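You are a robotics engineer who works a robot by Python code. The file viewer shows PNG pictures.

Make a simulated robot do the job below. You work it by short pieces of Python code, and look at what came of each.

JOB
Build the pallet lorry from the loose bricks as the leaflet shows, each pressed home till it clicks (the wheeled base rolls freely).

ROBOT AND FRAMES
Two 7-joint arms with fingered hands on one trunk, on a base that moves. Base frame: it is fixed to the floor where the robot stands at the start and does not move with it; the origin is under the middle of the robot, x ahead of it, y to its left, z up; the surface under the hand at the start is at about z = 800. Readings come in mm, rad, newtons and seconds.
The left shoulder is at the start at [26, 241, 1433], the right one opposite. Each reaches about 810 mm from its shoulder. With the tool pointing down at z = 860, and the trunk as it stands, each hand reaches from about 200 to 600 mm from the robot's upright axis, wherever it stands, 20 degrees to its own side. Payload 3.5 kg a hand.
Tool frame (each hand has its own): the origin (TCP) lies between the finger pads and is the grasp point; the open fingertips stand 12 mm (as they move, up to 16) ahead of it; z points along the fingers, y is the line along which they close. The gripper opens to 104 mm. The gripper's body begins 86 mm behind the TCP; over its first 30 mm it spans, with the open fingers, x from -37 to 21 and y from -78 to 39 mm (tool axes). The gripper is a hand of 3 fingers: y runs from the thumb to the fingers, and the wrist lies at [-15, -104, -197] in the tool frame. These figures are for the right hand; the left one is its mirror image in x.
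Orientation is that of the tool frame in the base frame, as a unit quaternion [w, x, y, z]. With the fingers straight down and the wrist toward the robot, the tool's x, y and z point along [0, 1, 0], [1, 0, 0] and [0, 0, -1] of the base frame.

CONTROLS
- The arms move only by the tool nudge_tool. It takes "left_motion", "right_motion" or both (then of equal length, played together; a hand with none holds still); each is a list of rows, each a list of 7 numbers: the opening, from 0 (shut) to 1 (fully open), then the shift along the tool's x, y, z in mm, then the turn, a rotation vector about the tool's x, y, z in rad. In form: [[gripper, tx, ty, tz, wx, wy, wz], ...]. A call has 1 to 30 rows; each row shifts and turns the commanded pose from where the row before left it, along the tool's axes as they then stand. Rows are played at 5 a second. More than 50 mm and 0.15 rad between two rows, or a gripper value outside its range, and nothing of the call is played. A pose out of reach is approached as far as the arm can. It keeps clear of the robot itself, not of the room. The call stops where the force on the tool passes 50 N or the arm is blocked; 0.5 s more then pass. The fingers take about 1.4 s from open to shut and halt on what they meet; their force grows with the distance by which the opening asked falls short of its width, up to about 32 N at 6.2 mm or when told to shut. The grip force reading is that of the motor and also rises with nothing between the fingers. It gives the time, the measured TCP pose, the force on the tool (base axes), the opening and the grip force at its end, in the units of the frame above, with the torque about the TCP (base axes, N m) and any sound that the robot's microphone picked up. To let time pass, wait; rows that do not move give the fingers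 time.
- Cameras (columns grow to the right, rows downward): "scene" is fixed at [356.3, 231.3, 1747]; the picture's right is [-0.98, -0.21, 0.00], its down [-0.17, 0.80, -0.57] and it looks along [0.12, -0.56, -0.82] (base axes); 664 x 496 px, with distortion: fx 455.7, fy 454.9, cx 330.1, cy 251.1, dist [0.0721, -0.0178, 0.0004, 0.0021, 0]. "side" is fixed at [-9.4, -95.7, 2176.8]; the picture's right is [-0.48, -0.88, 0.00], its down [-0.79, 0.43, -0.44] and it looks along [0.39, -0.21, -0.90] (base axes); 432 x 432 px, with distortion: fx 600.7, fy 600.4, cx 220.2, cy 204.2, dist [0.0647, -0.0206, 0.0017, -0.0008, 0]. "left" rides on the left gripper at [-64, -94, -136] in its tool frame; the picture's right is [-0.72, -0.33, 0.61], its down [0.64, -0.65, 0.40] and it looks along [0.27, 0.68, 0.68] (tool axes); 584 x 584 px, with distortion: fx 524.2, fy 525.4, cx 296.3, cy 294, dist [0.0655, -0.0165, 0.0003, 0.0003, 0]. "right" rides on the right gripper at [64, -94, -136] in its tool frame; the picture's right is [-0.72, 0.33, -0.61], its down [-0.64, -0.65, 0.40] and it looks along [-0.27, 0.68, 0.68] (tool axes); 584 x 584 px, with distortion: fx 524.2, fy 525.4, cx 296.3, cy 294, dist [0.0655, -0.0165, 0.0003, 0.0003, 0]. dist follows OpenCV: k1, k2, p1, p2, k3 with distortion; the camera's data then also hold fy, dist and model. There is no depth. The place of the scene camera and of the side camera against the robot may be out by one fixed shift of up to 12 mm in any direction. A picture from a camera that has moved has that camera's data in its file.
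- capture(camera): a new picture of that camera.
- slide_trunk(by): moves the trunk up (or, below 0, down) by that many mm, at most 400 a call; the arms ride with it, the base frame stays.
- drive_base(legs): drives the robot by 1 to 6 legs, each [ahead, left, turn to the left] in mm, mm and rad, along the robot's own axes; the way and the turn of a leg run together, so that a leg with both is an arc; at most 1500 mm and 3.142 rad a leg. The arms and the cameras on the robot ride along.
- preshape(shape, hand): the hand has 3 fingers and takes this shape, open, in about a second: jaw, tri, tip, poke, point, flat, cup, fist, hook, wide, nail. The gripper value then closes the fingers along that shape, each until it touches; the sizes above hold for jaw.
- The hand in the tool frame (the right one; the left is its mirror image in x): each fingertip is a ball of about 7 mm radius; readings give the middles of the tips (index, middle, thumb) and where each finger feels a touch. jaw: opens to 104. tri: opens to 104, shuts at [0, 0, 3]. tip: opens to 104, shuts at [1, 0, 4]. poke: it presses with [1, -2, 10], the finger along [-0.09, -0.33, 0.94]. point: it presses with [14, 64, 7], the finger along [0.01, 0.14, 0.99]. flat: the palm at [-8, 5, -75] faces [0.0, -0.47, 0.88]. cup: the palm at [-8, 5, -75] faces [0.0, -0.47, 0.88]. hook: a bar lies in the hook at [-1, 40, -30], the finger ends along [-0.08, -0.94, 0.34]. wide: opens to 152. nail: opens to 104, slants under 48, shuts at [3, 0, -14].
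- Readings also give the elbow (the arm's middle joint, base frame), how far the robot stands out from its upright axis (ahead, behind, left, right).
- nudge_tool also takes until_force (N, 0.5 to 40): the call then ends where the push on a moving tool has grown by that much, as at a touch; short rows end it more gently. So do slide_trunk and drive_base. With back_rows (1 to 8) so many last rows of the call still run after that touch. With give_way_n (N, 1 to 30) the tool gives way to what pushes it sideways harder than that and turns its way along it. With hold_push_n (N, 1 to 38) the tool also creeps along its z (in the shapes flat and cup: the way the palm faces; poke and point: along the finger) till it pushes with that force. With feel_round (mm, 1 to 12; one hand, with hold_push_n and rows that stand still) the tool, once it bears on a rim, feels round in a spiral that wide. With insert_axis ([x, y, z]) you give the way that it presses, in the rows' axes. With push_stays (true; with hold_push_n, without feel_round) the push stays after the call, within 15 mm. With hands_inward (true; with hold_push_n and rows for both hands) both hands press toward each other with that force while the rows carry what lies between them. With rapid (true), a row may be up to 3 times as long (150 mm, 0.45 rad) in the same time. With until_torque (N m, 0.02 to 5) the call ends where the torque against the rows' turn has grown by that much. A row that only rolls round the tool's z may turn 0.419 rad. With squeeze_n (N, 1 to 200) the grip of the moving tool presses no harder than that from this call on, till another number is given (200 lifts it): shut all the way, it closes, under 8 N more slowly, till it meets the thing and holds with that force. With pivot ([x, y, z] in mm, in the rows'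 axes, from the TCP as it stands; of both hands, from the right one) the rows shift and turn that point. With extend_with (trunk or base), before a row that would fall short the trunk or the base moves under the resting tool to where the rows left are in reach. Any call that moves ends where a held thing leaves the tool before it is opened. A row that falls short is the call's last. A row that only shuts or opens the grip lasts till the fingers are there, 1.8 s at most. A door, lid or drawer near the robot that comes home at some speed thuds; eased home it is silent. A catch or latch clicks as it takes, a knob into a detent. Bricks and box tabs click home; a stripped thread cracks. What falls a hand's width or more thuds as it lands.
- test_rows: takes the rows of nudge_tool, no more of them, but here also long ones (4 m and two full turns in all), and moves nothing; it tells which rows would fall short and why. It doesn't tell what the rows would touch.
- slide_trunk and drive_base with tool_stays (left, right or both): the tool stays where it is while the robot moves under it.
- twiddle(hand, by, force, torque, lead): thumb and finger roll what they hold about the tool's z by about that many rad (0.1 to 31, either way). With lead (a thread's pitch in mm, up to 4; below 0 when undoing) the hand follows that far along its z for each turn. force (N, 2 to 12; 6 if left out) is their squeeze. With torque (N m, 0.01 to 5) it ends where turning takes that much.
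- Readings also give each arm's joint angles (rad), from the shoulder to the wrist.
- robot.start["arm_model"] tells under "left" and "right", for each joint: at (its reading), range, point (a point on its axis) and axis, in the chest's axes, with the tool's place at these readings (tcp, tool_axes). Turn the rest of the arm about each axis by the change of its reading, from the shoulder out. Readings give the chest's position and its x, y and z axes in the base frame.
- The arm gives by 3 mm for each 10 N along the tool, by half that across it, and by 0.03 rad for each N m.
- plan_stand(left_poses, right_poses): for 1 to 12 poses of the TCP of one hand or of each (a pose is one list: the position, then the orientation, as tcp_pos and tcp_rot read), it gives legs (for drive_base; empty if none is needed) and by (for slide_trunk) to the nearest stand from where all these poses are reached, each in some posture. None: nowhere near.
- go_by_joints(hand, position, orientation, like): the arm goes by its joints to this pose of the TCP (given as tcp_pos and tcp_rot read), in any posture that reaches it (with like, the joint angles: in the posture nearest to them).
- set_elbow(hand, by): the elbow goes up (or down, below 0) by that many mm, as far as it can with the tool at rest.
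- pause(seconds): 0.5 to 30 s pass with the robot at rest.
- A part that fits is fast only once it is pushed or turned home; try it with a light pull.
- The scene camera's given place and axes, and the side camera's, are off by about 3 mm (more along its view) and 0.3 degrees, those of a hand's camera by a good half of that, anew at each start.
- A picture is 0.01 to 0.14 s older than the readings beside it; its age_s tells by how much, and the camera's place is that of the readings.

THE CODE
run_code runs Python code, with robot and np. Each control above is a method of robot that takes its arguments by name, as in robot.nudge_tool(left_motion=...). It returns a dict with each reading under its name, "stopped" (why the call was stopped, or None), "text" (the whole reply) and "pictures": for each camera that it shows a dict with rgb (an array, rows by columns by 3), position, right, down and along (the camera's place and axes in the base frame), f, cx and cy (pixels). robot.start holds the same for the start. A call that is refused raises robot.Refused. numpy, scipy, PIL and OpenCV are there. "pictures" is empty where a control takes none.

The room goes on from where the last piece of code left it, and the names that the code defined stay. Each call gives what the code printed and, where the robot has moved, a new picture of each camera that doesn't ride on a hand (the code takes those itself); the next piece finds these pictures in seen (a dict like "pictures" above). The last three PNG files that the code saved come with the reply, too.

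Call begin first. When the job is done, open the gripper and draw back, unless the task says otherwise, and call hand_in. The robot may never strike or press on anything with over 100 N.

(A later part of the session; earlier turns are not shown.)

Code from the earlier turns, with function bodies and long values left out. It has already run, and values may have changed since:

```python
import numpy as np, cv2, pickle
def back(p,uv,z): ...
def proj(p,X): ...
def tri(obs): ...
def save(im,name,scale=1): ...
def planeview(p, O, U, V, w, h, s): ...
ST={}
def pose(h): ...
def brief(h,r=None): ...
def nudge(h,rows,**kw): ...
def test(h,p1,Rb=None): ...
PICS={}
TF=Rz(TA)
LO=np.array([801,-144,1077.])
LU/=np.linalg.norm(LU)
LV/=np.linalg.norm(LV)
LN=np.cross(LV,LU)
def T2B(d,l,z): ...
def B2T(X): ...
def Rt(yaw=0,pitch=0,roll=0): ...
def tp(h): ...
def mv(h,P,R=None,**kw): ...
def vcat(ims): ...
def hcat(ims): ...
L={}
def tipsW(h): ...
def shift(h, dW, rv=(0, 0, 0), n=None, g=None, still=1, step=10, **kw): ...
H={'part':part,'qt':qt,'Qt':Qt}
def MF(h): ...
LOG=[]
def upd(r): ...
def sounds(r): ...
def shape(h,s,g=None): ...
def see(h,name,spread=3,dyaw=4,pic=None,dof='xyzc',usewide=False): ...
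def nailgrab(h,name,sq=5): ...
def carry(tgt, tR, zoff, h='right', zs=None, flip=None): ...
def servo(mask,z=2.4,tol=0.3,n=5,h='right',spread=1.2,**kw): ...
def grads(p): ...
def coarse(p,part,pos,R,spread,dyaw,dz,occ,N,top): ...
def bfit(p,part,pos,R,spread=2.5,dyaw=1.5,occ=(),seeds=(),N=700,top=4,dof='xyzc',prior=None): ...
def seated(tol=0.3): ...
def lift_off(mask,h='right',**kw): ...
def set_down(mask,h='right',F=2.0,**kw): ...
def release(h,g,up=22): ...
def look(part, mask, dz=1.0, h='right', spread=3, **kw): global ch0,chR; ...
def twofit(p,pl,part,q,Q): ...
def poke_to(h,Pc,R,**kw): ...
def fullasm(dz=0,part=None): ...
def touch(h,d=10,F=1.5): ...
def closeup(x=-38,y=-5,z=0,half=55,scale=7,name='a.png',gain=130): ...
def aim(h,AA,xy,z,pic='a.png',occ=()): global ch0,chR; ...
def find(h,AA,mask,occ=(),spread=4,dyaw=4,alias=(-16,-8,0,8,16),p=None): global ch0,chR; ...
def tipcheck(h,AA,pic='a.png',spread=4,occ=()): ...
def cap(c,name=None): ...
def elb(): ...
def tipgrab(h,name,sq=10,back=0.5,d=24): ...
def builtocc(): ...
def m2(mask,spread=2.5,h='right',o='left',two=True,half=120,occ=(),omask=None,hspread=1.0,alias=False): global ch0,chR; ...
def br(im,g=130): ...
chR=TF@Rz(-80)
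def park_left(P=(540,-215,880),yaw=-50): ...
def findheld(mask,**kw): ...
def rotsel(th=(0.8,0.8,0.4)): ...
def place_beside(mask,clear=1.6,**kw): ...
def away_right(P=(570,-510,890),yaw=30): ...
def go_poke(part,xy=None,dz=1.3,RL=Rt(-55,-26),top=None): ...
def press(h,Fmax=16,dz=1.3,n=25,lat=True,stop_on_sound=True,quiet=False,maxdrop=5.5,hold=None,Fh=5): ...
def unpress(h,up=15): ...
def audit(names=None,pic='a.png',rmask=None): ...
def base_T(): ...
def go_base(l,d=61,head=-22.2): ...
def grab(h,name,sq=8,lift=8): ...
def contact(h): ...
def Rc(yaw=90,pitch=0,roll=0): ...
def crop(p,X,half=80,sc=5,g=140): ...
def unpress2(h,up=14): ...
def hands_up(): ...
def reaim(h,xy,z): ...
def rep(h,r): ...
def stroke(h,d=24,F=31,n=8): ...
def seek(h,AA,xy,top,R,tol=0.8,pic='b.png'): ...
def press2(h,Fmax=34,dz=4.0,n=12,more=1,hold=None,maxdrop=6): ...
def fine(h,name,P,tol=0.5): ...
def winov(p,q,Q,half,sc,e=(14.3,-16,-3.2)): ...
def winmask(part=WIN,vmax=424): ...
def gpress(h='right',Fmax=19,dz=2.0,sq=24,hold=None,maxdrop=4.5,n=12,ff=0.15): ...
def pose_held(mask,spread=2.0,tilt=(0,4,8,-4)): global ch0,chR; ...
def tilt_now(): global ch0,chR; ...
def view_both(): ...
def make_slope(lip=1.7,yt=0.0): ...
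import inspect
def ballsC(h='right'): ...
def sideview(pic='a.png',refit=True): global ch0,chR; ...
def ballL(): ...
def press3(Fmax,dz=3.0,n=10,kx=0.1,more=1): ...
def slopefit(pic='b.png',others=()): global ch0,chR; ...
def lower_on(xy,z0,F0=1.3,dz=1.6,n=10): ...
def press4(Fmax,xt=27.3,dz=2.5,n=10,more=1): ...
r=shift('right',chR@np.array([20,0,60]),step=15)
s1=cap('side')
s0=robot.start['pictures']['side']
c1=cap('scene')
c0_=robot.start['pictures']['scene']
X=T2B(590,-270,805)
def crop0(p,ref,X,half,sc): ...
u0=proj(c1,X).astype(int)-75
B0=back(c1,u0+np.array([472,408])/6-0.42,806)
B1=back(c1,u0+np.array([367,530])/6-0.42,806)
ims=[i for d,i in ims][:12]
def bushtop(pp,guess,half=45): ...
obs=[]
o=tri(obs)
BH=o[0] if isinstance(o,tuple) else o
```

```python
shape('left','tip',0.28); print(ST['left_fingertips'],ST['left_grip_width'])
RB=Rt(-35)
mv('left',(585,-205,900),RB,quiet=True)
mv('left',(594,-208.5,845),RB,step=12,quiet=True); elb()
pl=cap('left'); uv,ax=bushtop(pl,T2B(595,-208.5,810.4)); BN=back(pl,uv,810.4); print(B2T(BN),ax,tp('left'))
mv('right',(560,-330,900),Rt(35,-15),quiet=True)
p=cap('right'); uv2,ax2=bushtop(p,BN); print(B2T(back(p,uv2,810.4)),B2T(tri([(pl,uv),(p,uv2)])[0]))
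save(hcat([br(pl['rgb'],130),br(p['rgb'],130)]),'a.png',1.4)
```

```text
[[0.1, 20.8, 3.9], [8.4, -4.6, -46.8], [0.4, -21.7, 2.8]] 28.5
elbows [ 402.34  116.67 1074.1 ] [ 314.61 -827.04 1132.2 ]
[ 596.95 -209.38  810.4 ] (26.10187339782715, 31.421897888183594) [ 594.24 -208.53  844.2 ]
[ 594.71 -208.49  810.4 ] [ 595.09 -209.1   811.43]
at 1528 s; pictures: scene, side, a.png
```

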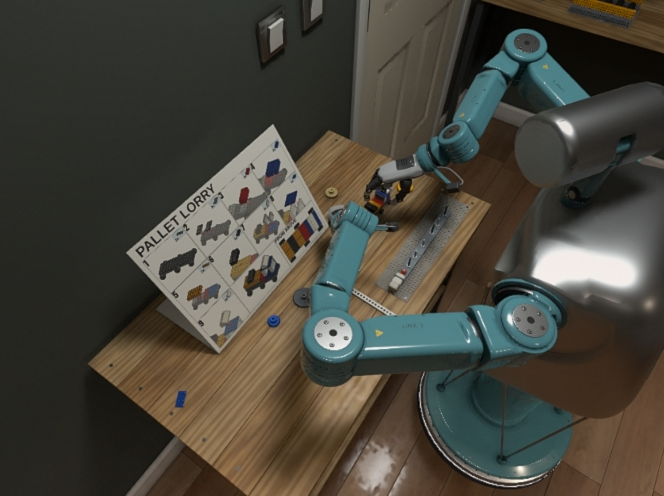

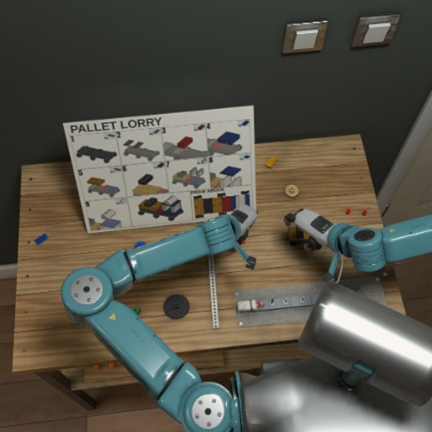

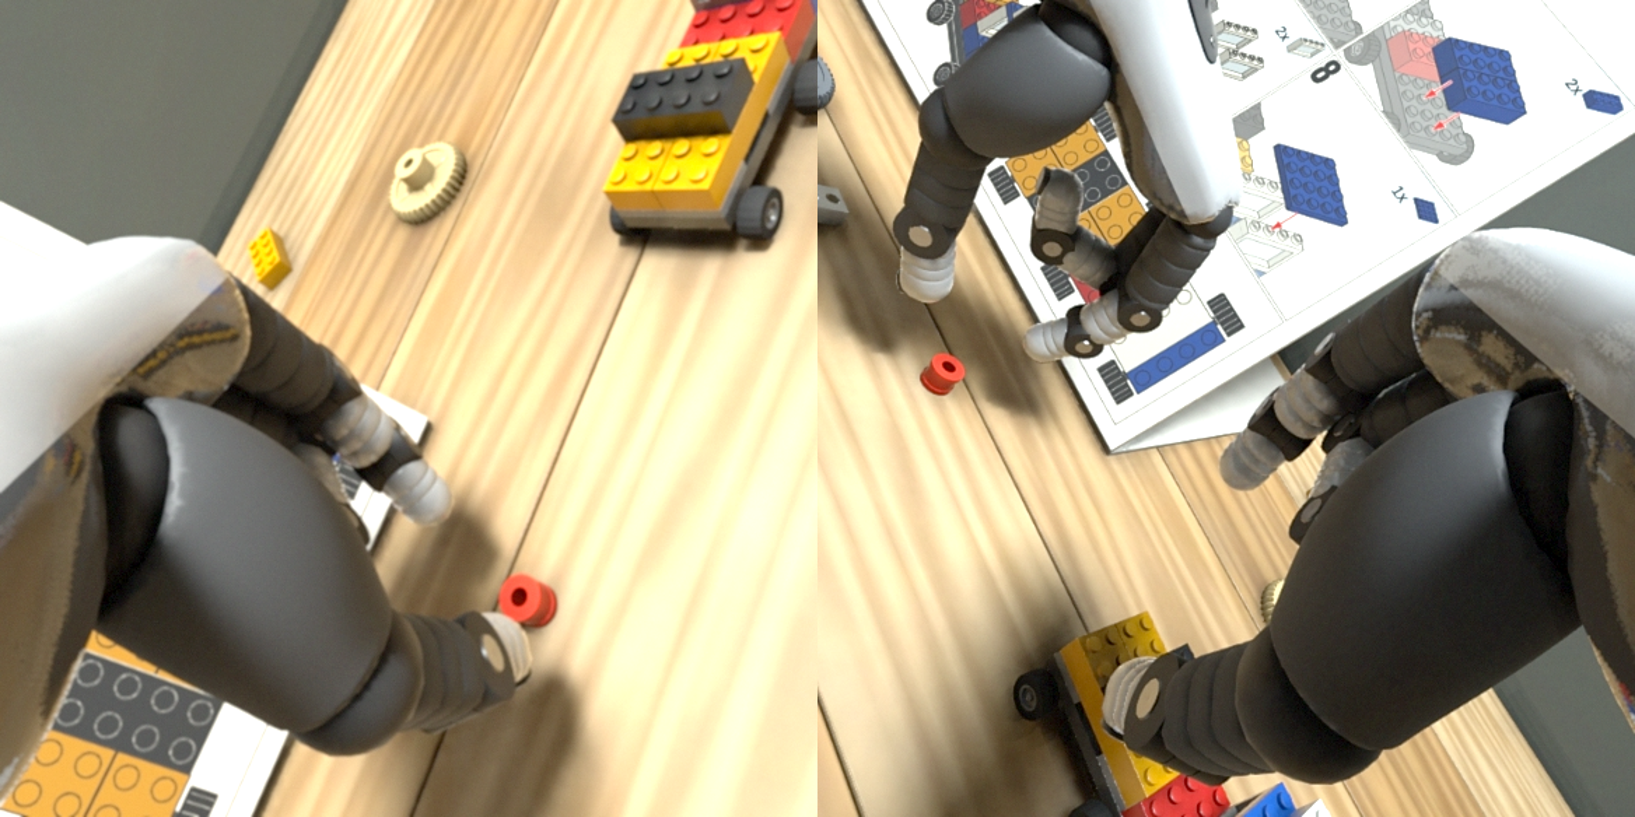

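```python
mv('left',(595.8,-209.2,822),RB,step=6,quiet=True)
def bushrel():
    pl=cap('left'); p=cap('right'); uv,ax=bushtop(pl,BN); uv2,_=bushtop(p,BN)
    b1=back(pl,uv,811); b2=back(p,uv2,811); t,R=pose('left'); T=np.array(tipsW('left')); mid=(T[0]+T[2])/2
    print('bush',B2T(b1),B2T(b2),'mid',B2T(mid),'in tool',R.T@(b1-mid),R.T@(b2-mid)); H['ims']=[crop(pl,BN,90,4),crop(p,BN,90,4)]
    return (b1*0.6+b2*0.4)-mid
e=bushrel(); shift('left',[e[0],e[1],-5],n=3,still=2); e=bushrel()
shift('left',[e[0]*0.6,e[1]*0.6,-2],n=2,still=2); touch('left',8,1.5); shift('left',[0,0,0.8],n=1,still=2); e=bushrel(); print(MF('left'))
save(hcat(H['ims']),'a.png')
```

```text
bush [ 595.41 -210.35  811.  ] [ 593.85 -209.35  811.  ] mid [ 595.64 -209.29  819.  ] in tool [-1.01  0.42  8.  ] [-1.09 -1.43  8.  ]
bush [ 596.77 -210.92  811.  ] [ 593.64 -209.74  811.  ] mid [ 596.13 -211.03  814.9 ] in tool [0.46 0.46 3.9 ] [-0.38 -2.78  3.9 ]
touch left [ 594.7  -209.64  812.2 ] [None, None, [-2.3, -25.7, 12.0]] [] stopped
bush [ 594.72 -209.8   811.  ] [ 593.36 -209.65  811.  ] mid [ 595.74 -209.03  808.3 ] in tool [-1.21 -0.4  -2.7 ] [-1.87 -1.6  -2.7 ]
[-0.08  0.07 -0.09]
at 1534 s; pictures: scene, side, a.png
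```

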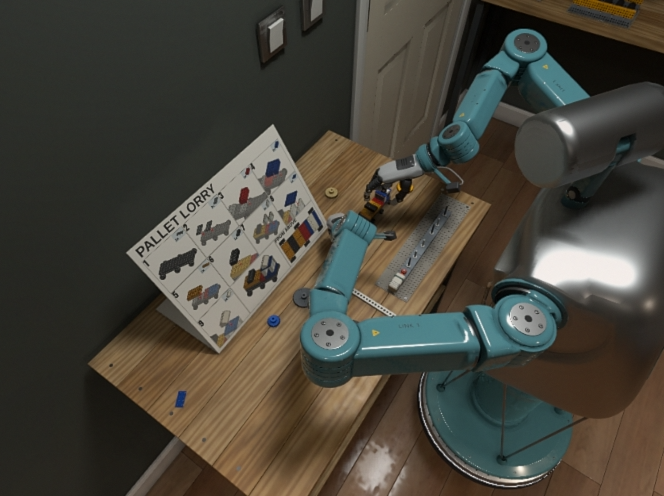

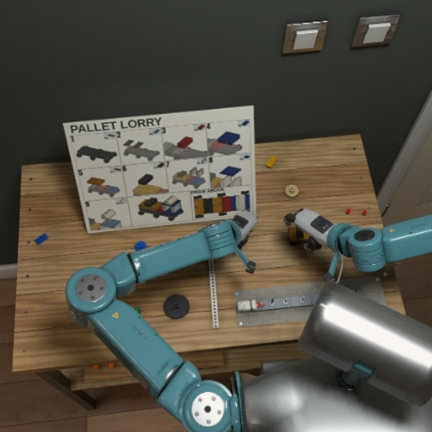

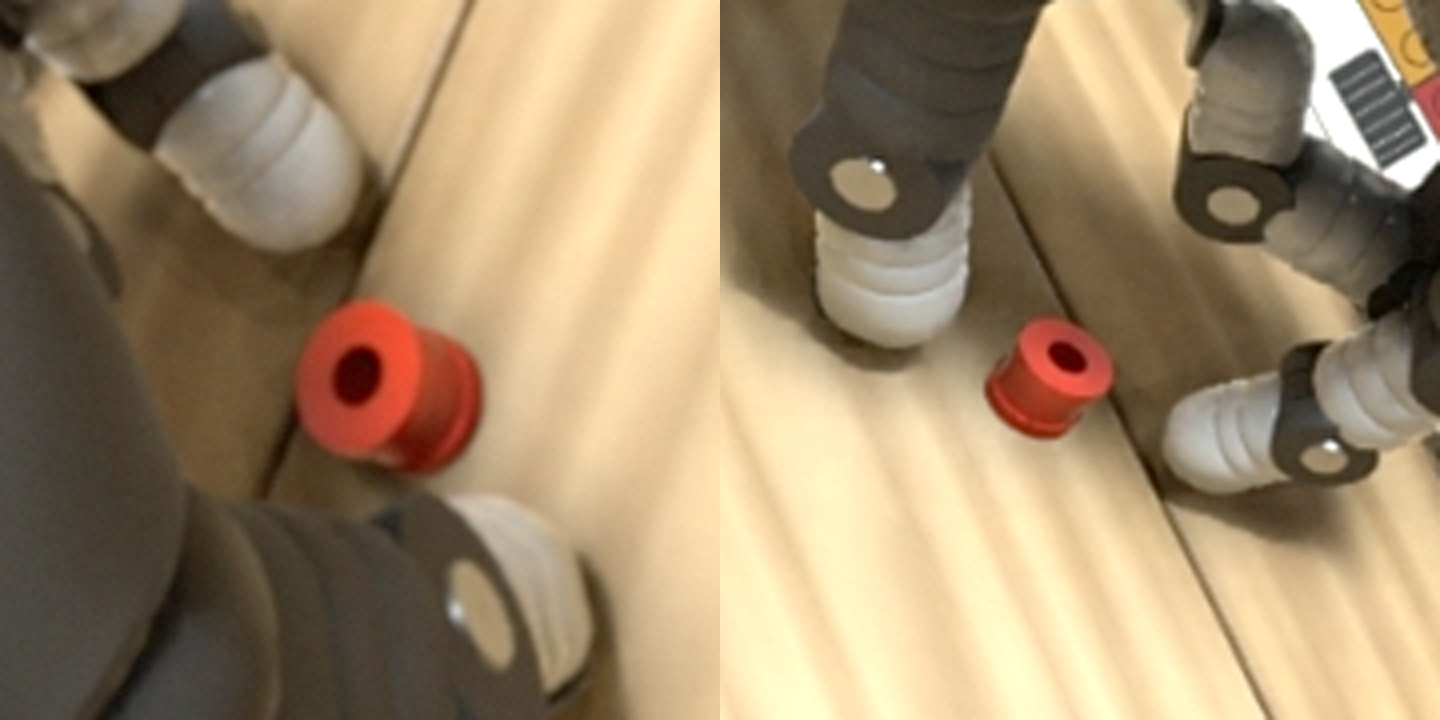

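```python
t,R=pose('left'); shift('left',R@np.array([-1.1,-0.4,0]),n=2,still=2); e=bushrel()
r=nudge('left',[[0,0,0,0,0,0,0]]*3,squeeze_n=4); brief('left'); print(ST.get('left_touch'),ST['left_fingertips'],sounds(r),MF('left'))
e=bushrel(); save(hcat(H['ims']),'a.png')
```

```text
bush [ 595.5  -210.82  811.  ] [ 593.62 -209.42  811.  ] mid [ 594.73 -210.52  809.2 ] in tool [ 0.2  0.8 -1.8] [ 0.26 -1.54 -1.8 ]
left t 1536.6 pos [ 470.9 -419.7  812.7] F [-0.3, 0.1, 0.0] T [0.03, 0.03, 0.04] w 6.3 gf 2.6 stop None
[[0.6, 6.4, 3.7], None, [2.0, -3.2, 3.1]] [[-1.0, 10.9, 3.8], [8.8, -2.7, -51.6], [0.0, -9.8, 3.4]] [] [-0.18 -0.14  0.08]
bush [ 597.  -210.8  811. ] [ 594.91 -210.46  811.  ] mid [ 594.74 -211.38  809.1 ] in tool [ 1.78  1.52 -1.9 ] [ 0.86 -0.39 -1.9 ]
at 1537 s; pictures: scene, side, a.png
```

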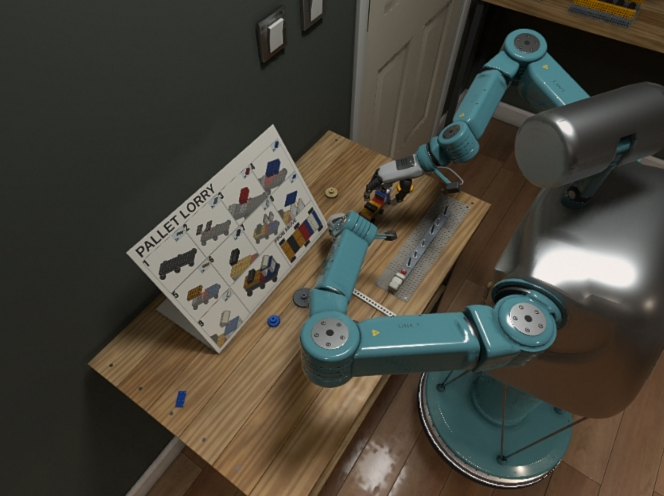

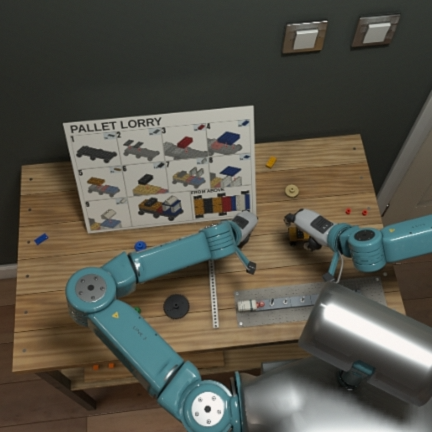

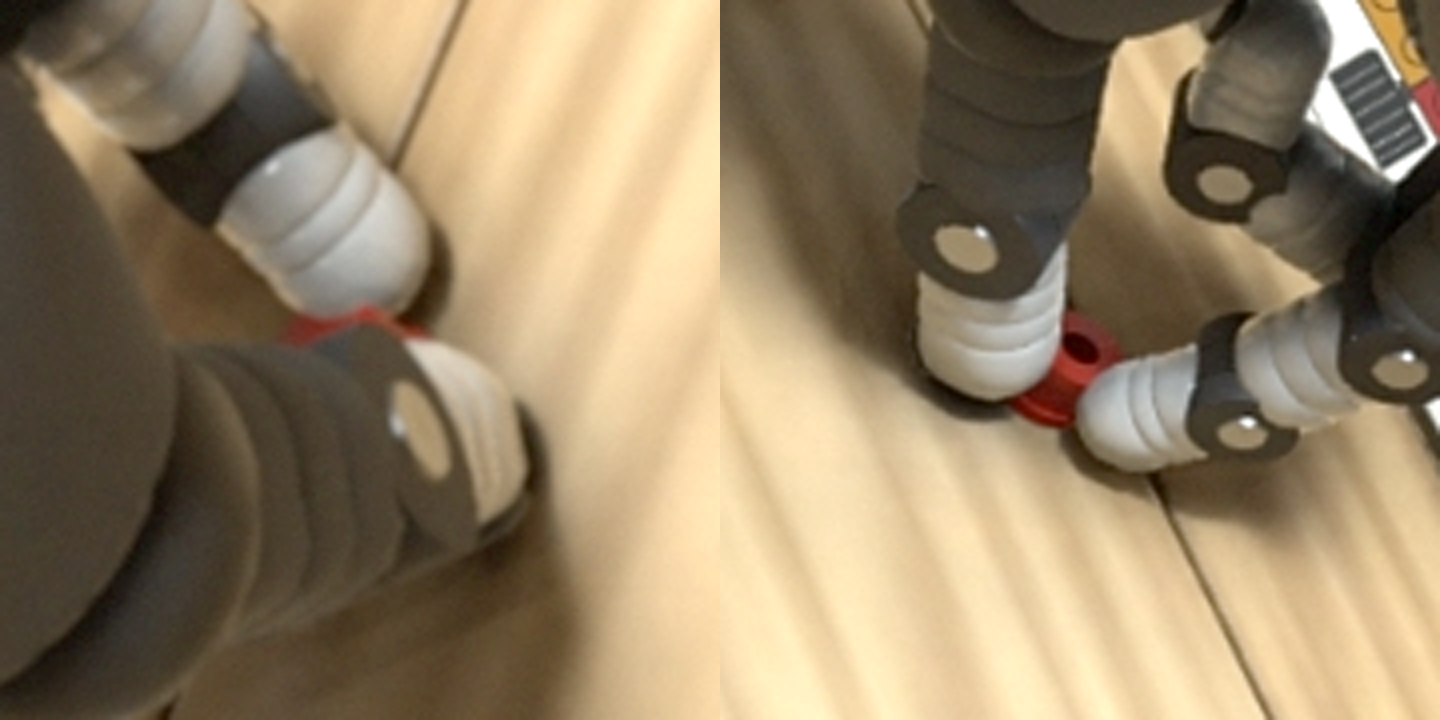

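```python
nudge('left',[[0,0,0,0,0,0,0]],squeeze_n=2.5)
mv('right',(555,-415,915),Rt(40,-15),quiet=True)
r=nudge('left',[[0,0,0,-1.5,0,0,0]]); print(ST.get('left_touch'),ST['left_grip_width'])
ok=ST.get('left_touch') and ST['left_touch'][0] and ST['left_touch'][2] and ST['left_grip_width']>4
if ok:
    for k in range(2):
        r=shift('left',TF@np.array([-0.6,-39,0]),step=13,still=0); print(tp('left'),ST.get('left_touch'),ST['left_grip_width'],sounds(r),r['stopped'],MF('left'))
        if r['stopped']: break
p=cap('right'); pl=cap('left'); Xb=pose('left')[0]
save(hcat([crop(pl,Xb,110,4),crop(p,Xb,110,4)]),'a.png')
```

```text
[[2.8, 5.7, 3.6], None, [1.7, -3.7, 2.8]] 4.9
[ 593.57 -250.28  814.6 ] [[1.8, 6.1, 5.0], None, [1.6, -3.6, 2.8]] 4.9 [] None [ 0.39  0.37 -0.6 ]
[ 593.24 -288.11  815.  ] [[1.5, 6.0, 3.8], None, [1.9, -3.3, 3.4]] 4.9 [] None [ 0.21 -0.24 -0.2 ]
at 1541 s; pictures: scene, side, a.png
```

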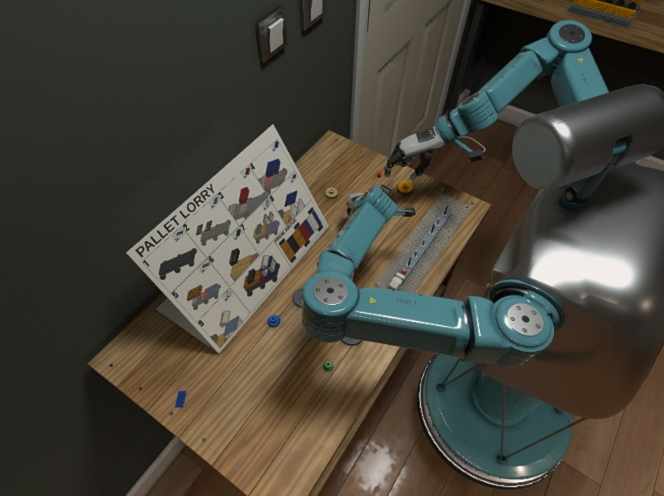

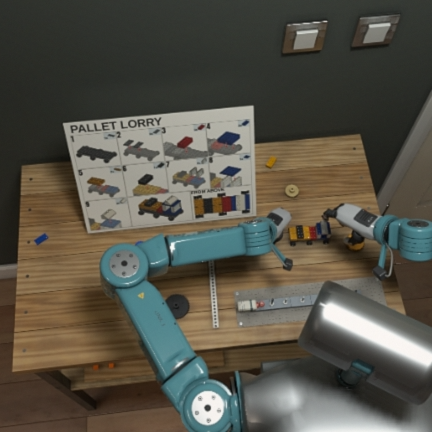

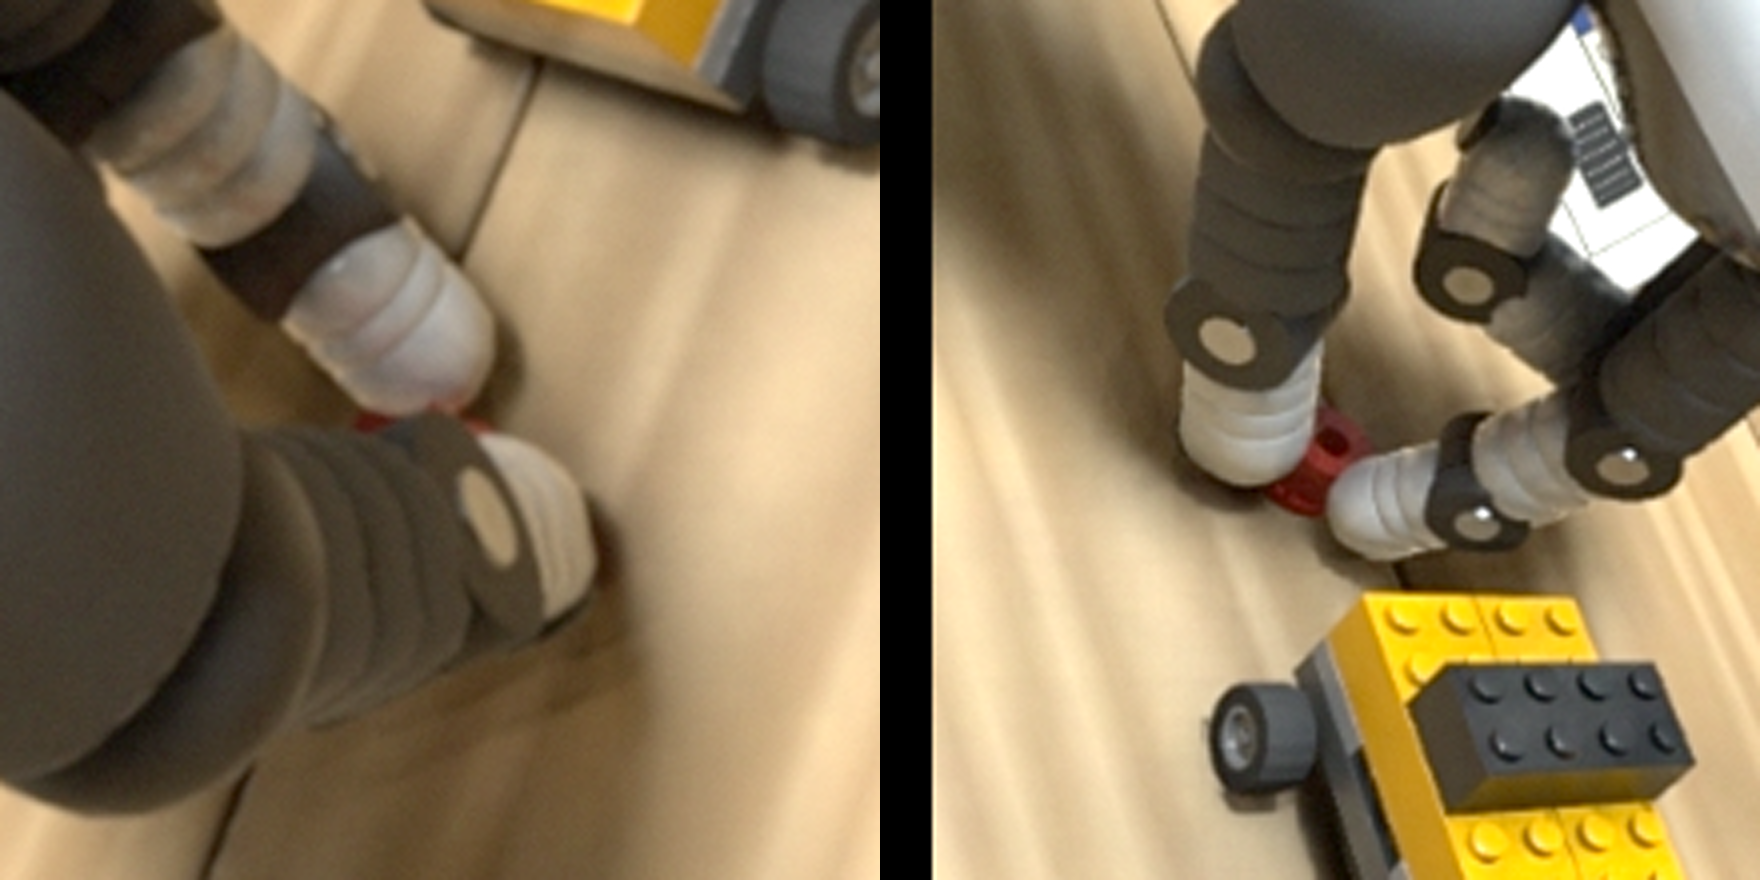

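```python
r=shift('left',[0,0,-2.5],n=2,still=2); print(tp('left'),MF('left'),ST.get('left_touch'))
r=nudge('left',[[0.2,0,0,0,0,0,0]]*3); print(sounds(r),ST['left_grip_width'],ST.get('left_touch'))
r=shift('left',[0,0,24],step=6); print(sounds(r))
p=cap('right'); pl=cap('left')
uv,ax=bushtop(pl,BH); uv2,_=bushtop(p,BH); print(B2T(back(pl,uv,811)),B2T(back(p,uv2,811)),'start',B2T(BH))
save(hcat([crop(pl,BH,110,4),crop(p,BH,110,4)]),'a.png')
```

```text
[ 592.74 -288.74  812.2 ] [0.04 0.33 1.21] [[0.3, 5.9, 3.4], None, [2.6, -4.3, 3.0]]
[] 22.8 [[-3.1, 17.3, 11.7], None, None]
[]
[ 597.81 -288.24  811.  ] [ 595.81 -286.23  811.  ] start [ 593.78 -288.54  810.44]
at 1545 s; pictures: scene, side, a.png
```

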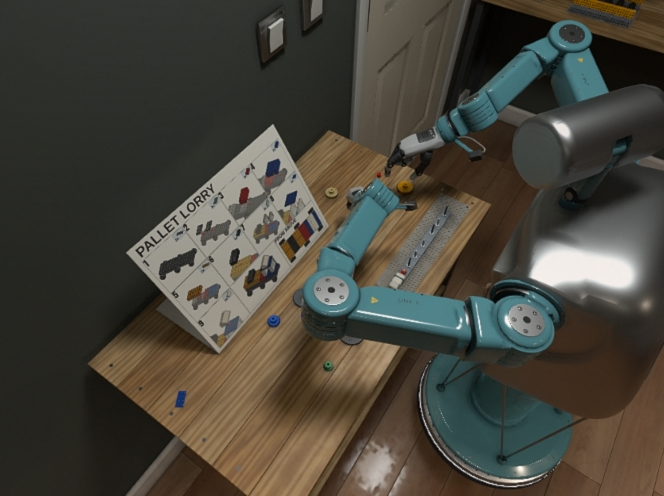

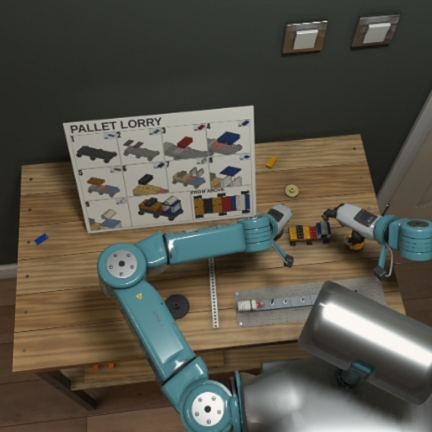

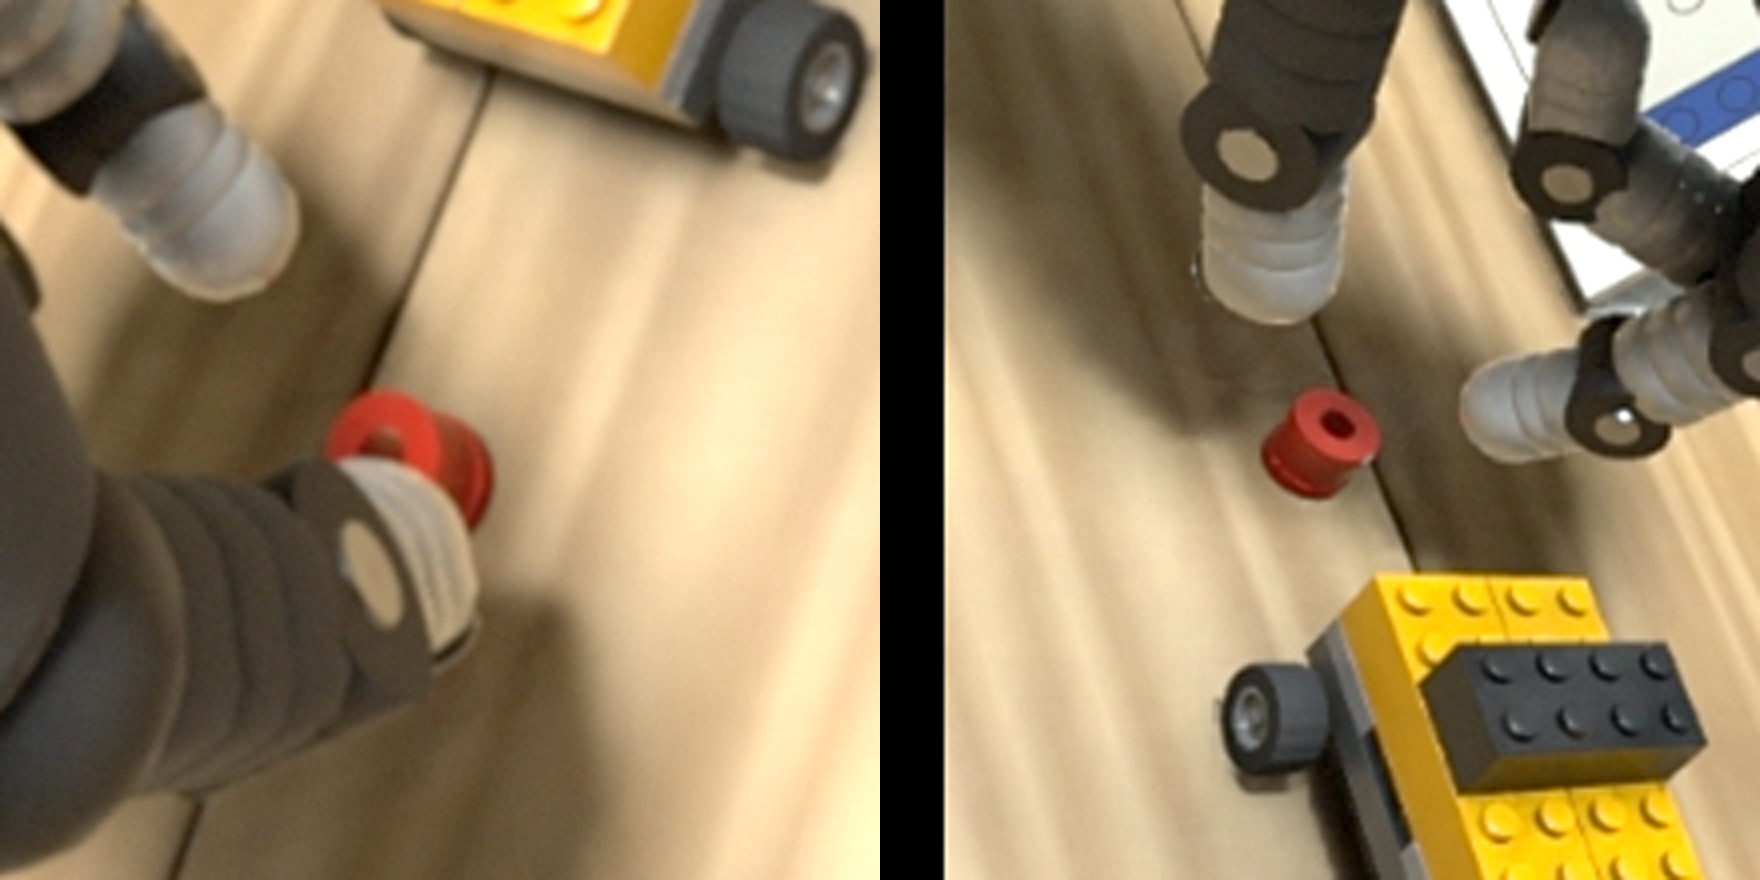

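```python
mv('left',(570,-265,915),RB,step=20,quiet=True)
shape('left','poke'); nudge('left',[[1,0,0,0,0,0,0]],squeeze_n=200)
mv('right',(560,-455,915),Rt(45,-20),quiet=True)
view_both(); audit()
import re as _re
print([ (i,[l for l in t.split('\n') if 'heard' in l]) for i,t in enumerate(LOG) if 'heard' in t])
```

```text
find [(-16, 3.08), (-8, 3.57), (0, 4.86), (8, 3.2), (16, 2.83)]
chassis T [ 591.5  -370.85  816.67] ypr [-92.15   0.     0.  ]
grey1 [-0.24  0.24 -0.05] [1.27 1.35 0.84]
grey2 [ 0.25  0.1  -0.21] [-0.08 -0.37 -0.35]
red [ 0.03  0.13 -0.02] [ 0.42 -0.15 -0.04]
blue1 [ 0.17  0.15 -0.6 ] [-1.33 -1.01 -1.43]
blue2 [-0.33  0.34 -0.63] [-0.46 -1.42  0.19]
or1 [ 0.08  0.08 -0.03] [-0.47 -0.02 -0.12]
or2 [ 0.06  0.08 -0.05] [ 0.21 -0.05 -0.09]
black [-0.16  0.34 -0.21] [-0.43 -0.45 -0.05]
win1 [0.35 0.22 0.15] [-0.56  0.36 -1.39]
win2 [-0.28  0.23 -0.06] [-0.8  -0.75  0.16]
roof [-0.2   0.22 -0.1 ] [ 0.03  0.21 -0.01]
slope [-0.06  0.1  -0.01] [-0.03 -0.3  -0.33]
[(79, ['heard: click']), (214, ['heard: click']), (293, ['heard: click']), (364, ['heard: click, pop']), (388, ['heard: click']), (389, ['heard: pop, click']), (477, ['heard: pop']), (510, ['heard: click']), (524, ['heard: click']), (583, ['heard: click']), (661, ['heard: click']), (696, ['heard: click']), (751, ['heard: click']), (807, ['heard: click']), (921, ['heard: click'])]
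at 1555 s; pictures: scene, side, a.png
```

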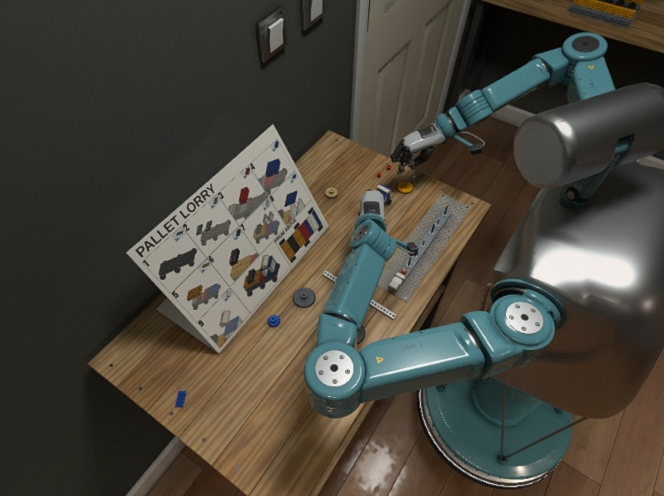

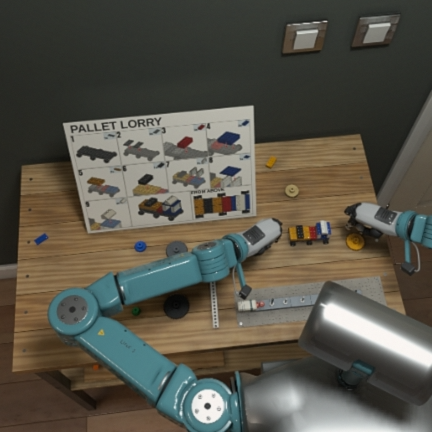

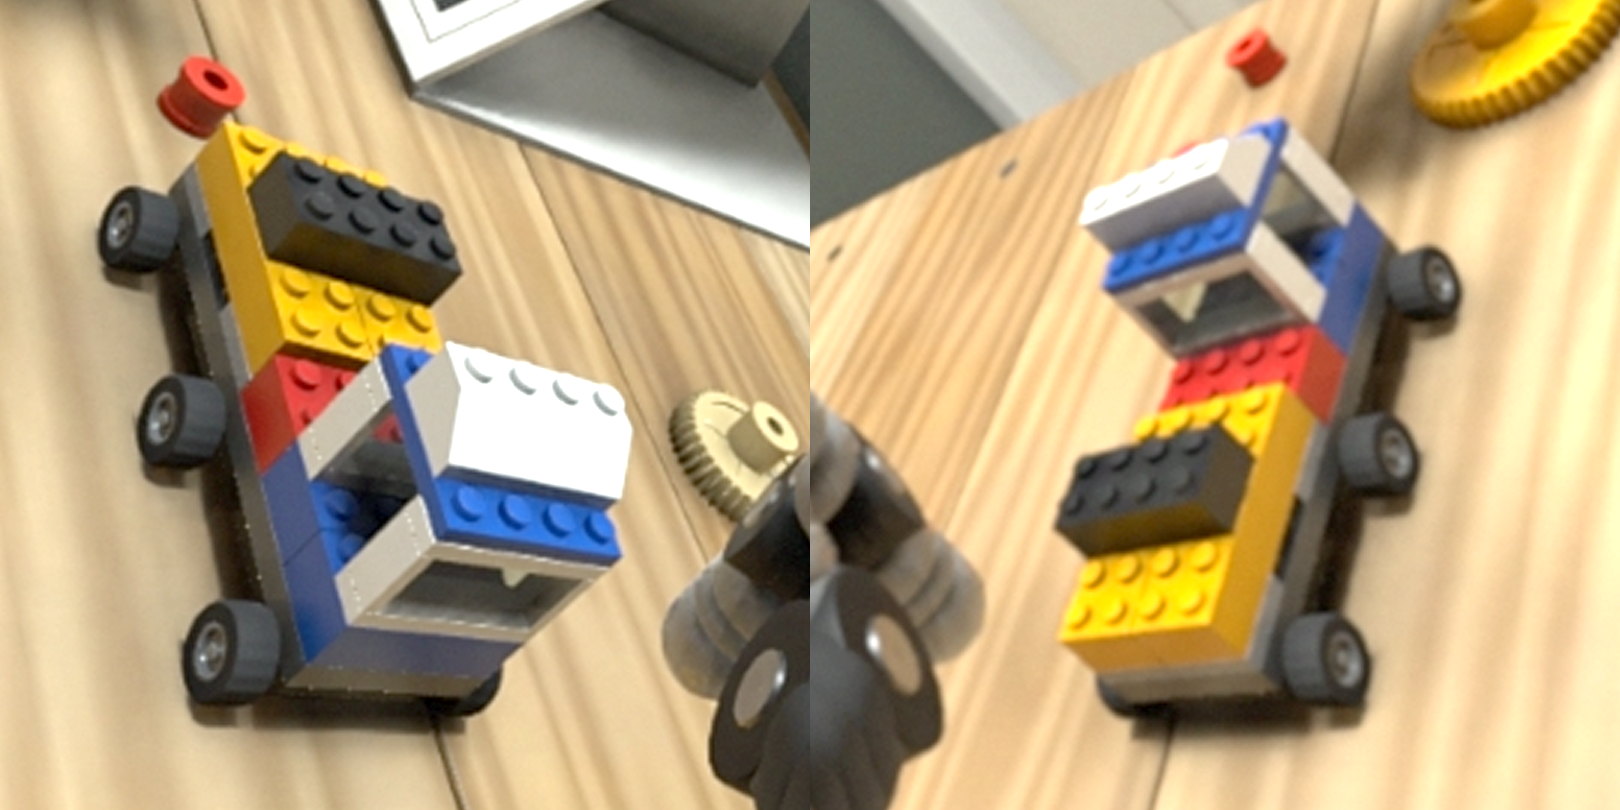

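```python
hands_up()
for h in ('left','right'): shape(h,'jaw',1.0)
print(tp('left'),tp('right'),ST['left_grip_width'],ST['right_grip_width'])
save(hcat([br(PICS[k]['rgb'],150) for k in ('leaf1','leaf2','leaf3')]),'a.png',1.1)
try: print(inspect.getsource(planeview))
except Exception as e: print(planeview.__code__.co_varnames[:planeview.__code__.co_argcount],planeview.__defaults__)
```

```text
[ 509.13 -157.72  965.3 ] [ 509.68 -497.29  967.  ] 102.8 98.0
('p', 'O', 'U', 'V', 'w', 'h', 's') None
at 1564 s; pictures: scene, side, a.png
```

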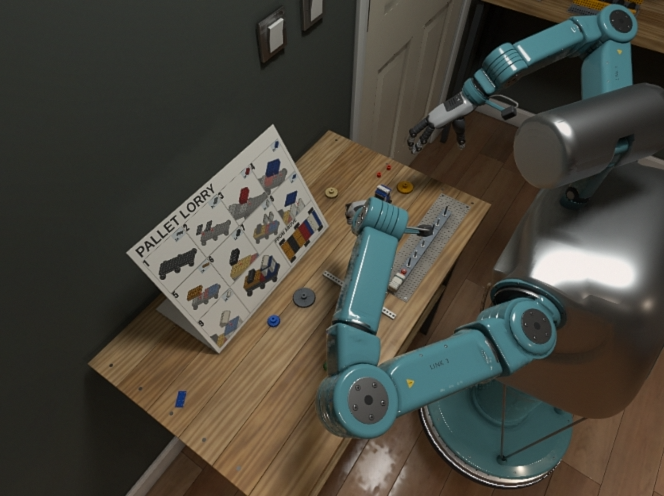

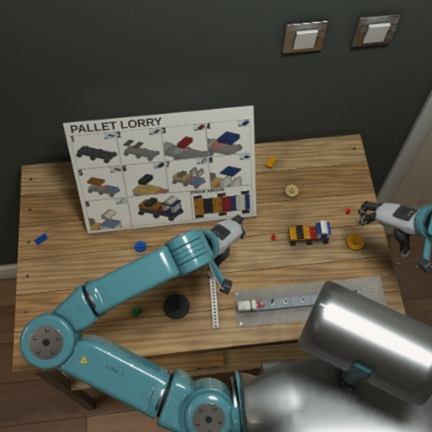

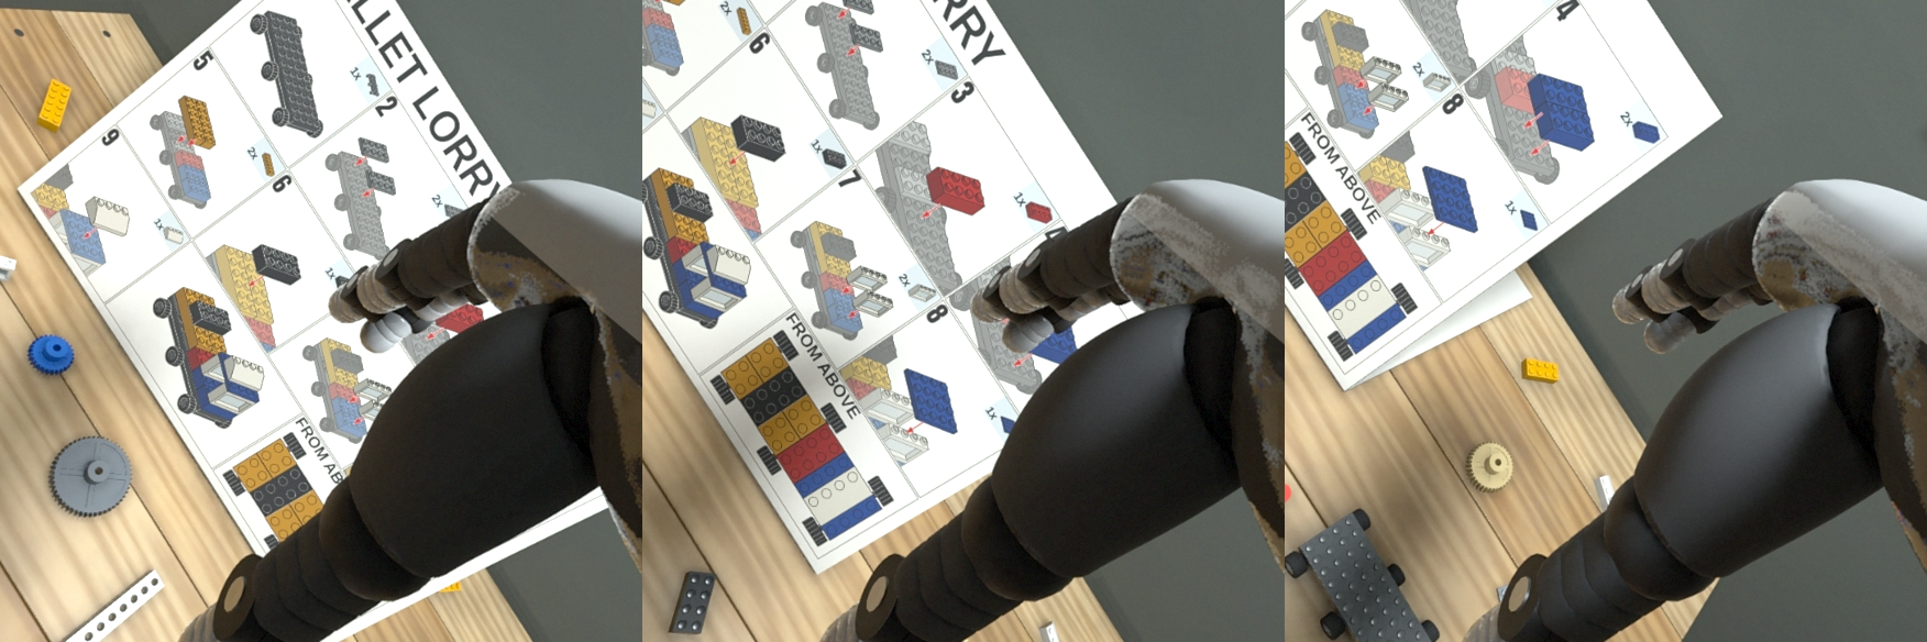

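```python
print(test('left',T2B(420,-60,1000),Rt(-25))[:60],test('right',T2B(430,-560,1000),Rt(25))[:60])
mv('left',(420,-60,1000),Rt(-25),quiet=True); mv('right',(430,-560,1000),Rt(25),quiet=True); elb()
r=robot.pause(seconds=3); print(sounds(r))
s1=cap('side'); c1=cap('scene')
f=lambda im,b,sc: cv2.resize(br(im,120)[b[1]:b[3],b[0]:b[2]],None,fx=sc,fy=sc,interpolation=cv2.INTER_CUBIC)
save(hcat([f(s0['rgb'],(0,90,420,380),2.2),f(s1['rgb'],(0,90,420,380),2.2)]),'a.png')
save(hcat([f(c0_['rgb'],(80,110,500,480),2.2),f(c1['rgb'],(80,110,500,480),2.2)]),'b.png')
```

```text
left hand would fall short: row 4 (row 4: joint 4 at its end right hand would fall short: row 3 (row 3: joint 4 at its en
elbows [ 238.9   206.47 1085.4 ] [ 249.46 -855.57 1113.9 ]
[]
at 1572 s; pictures: scene, side, a.png, b.png
```

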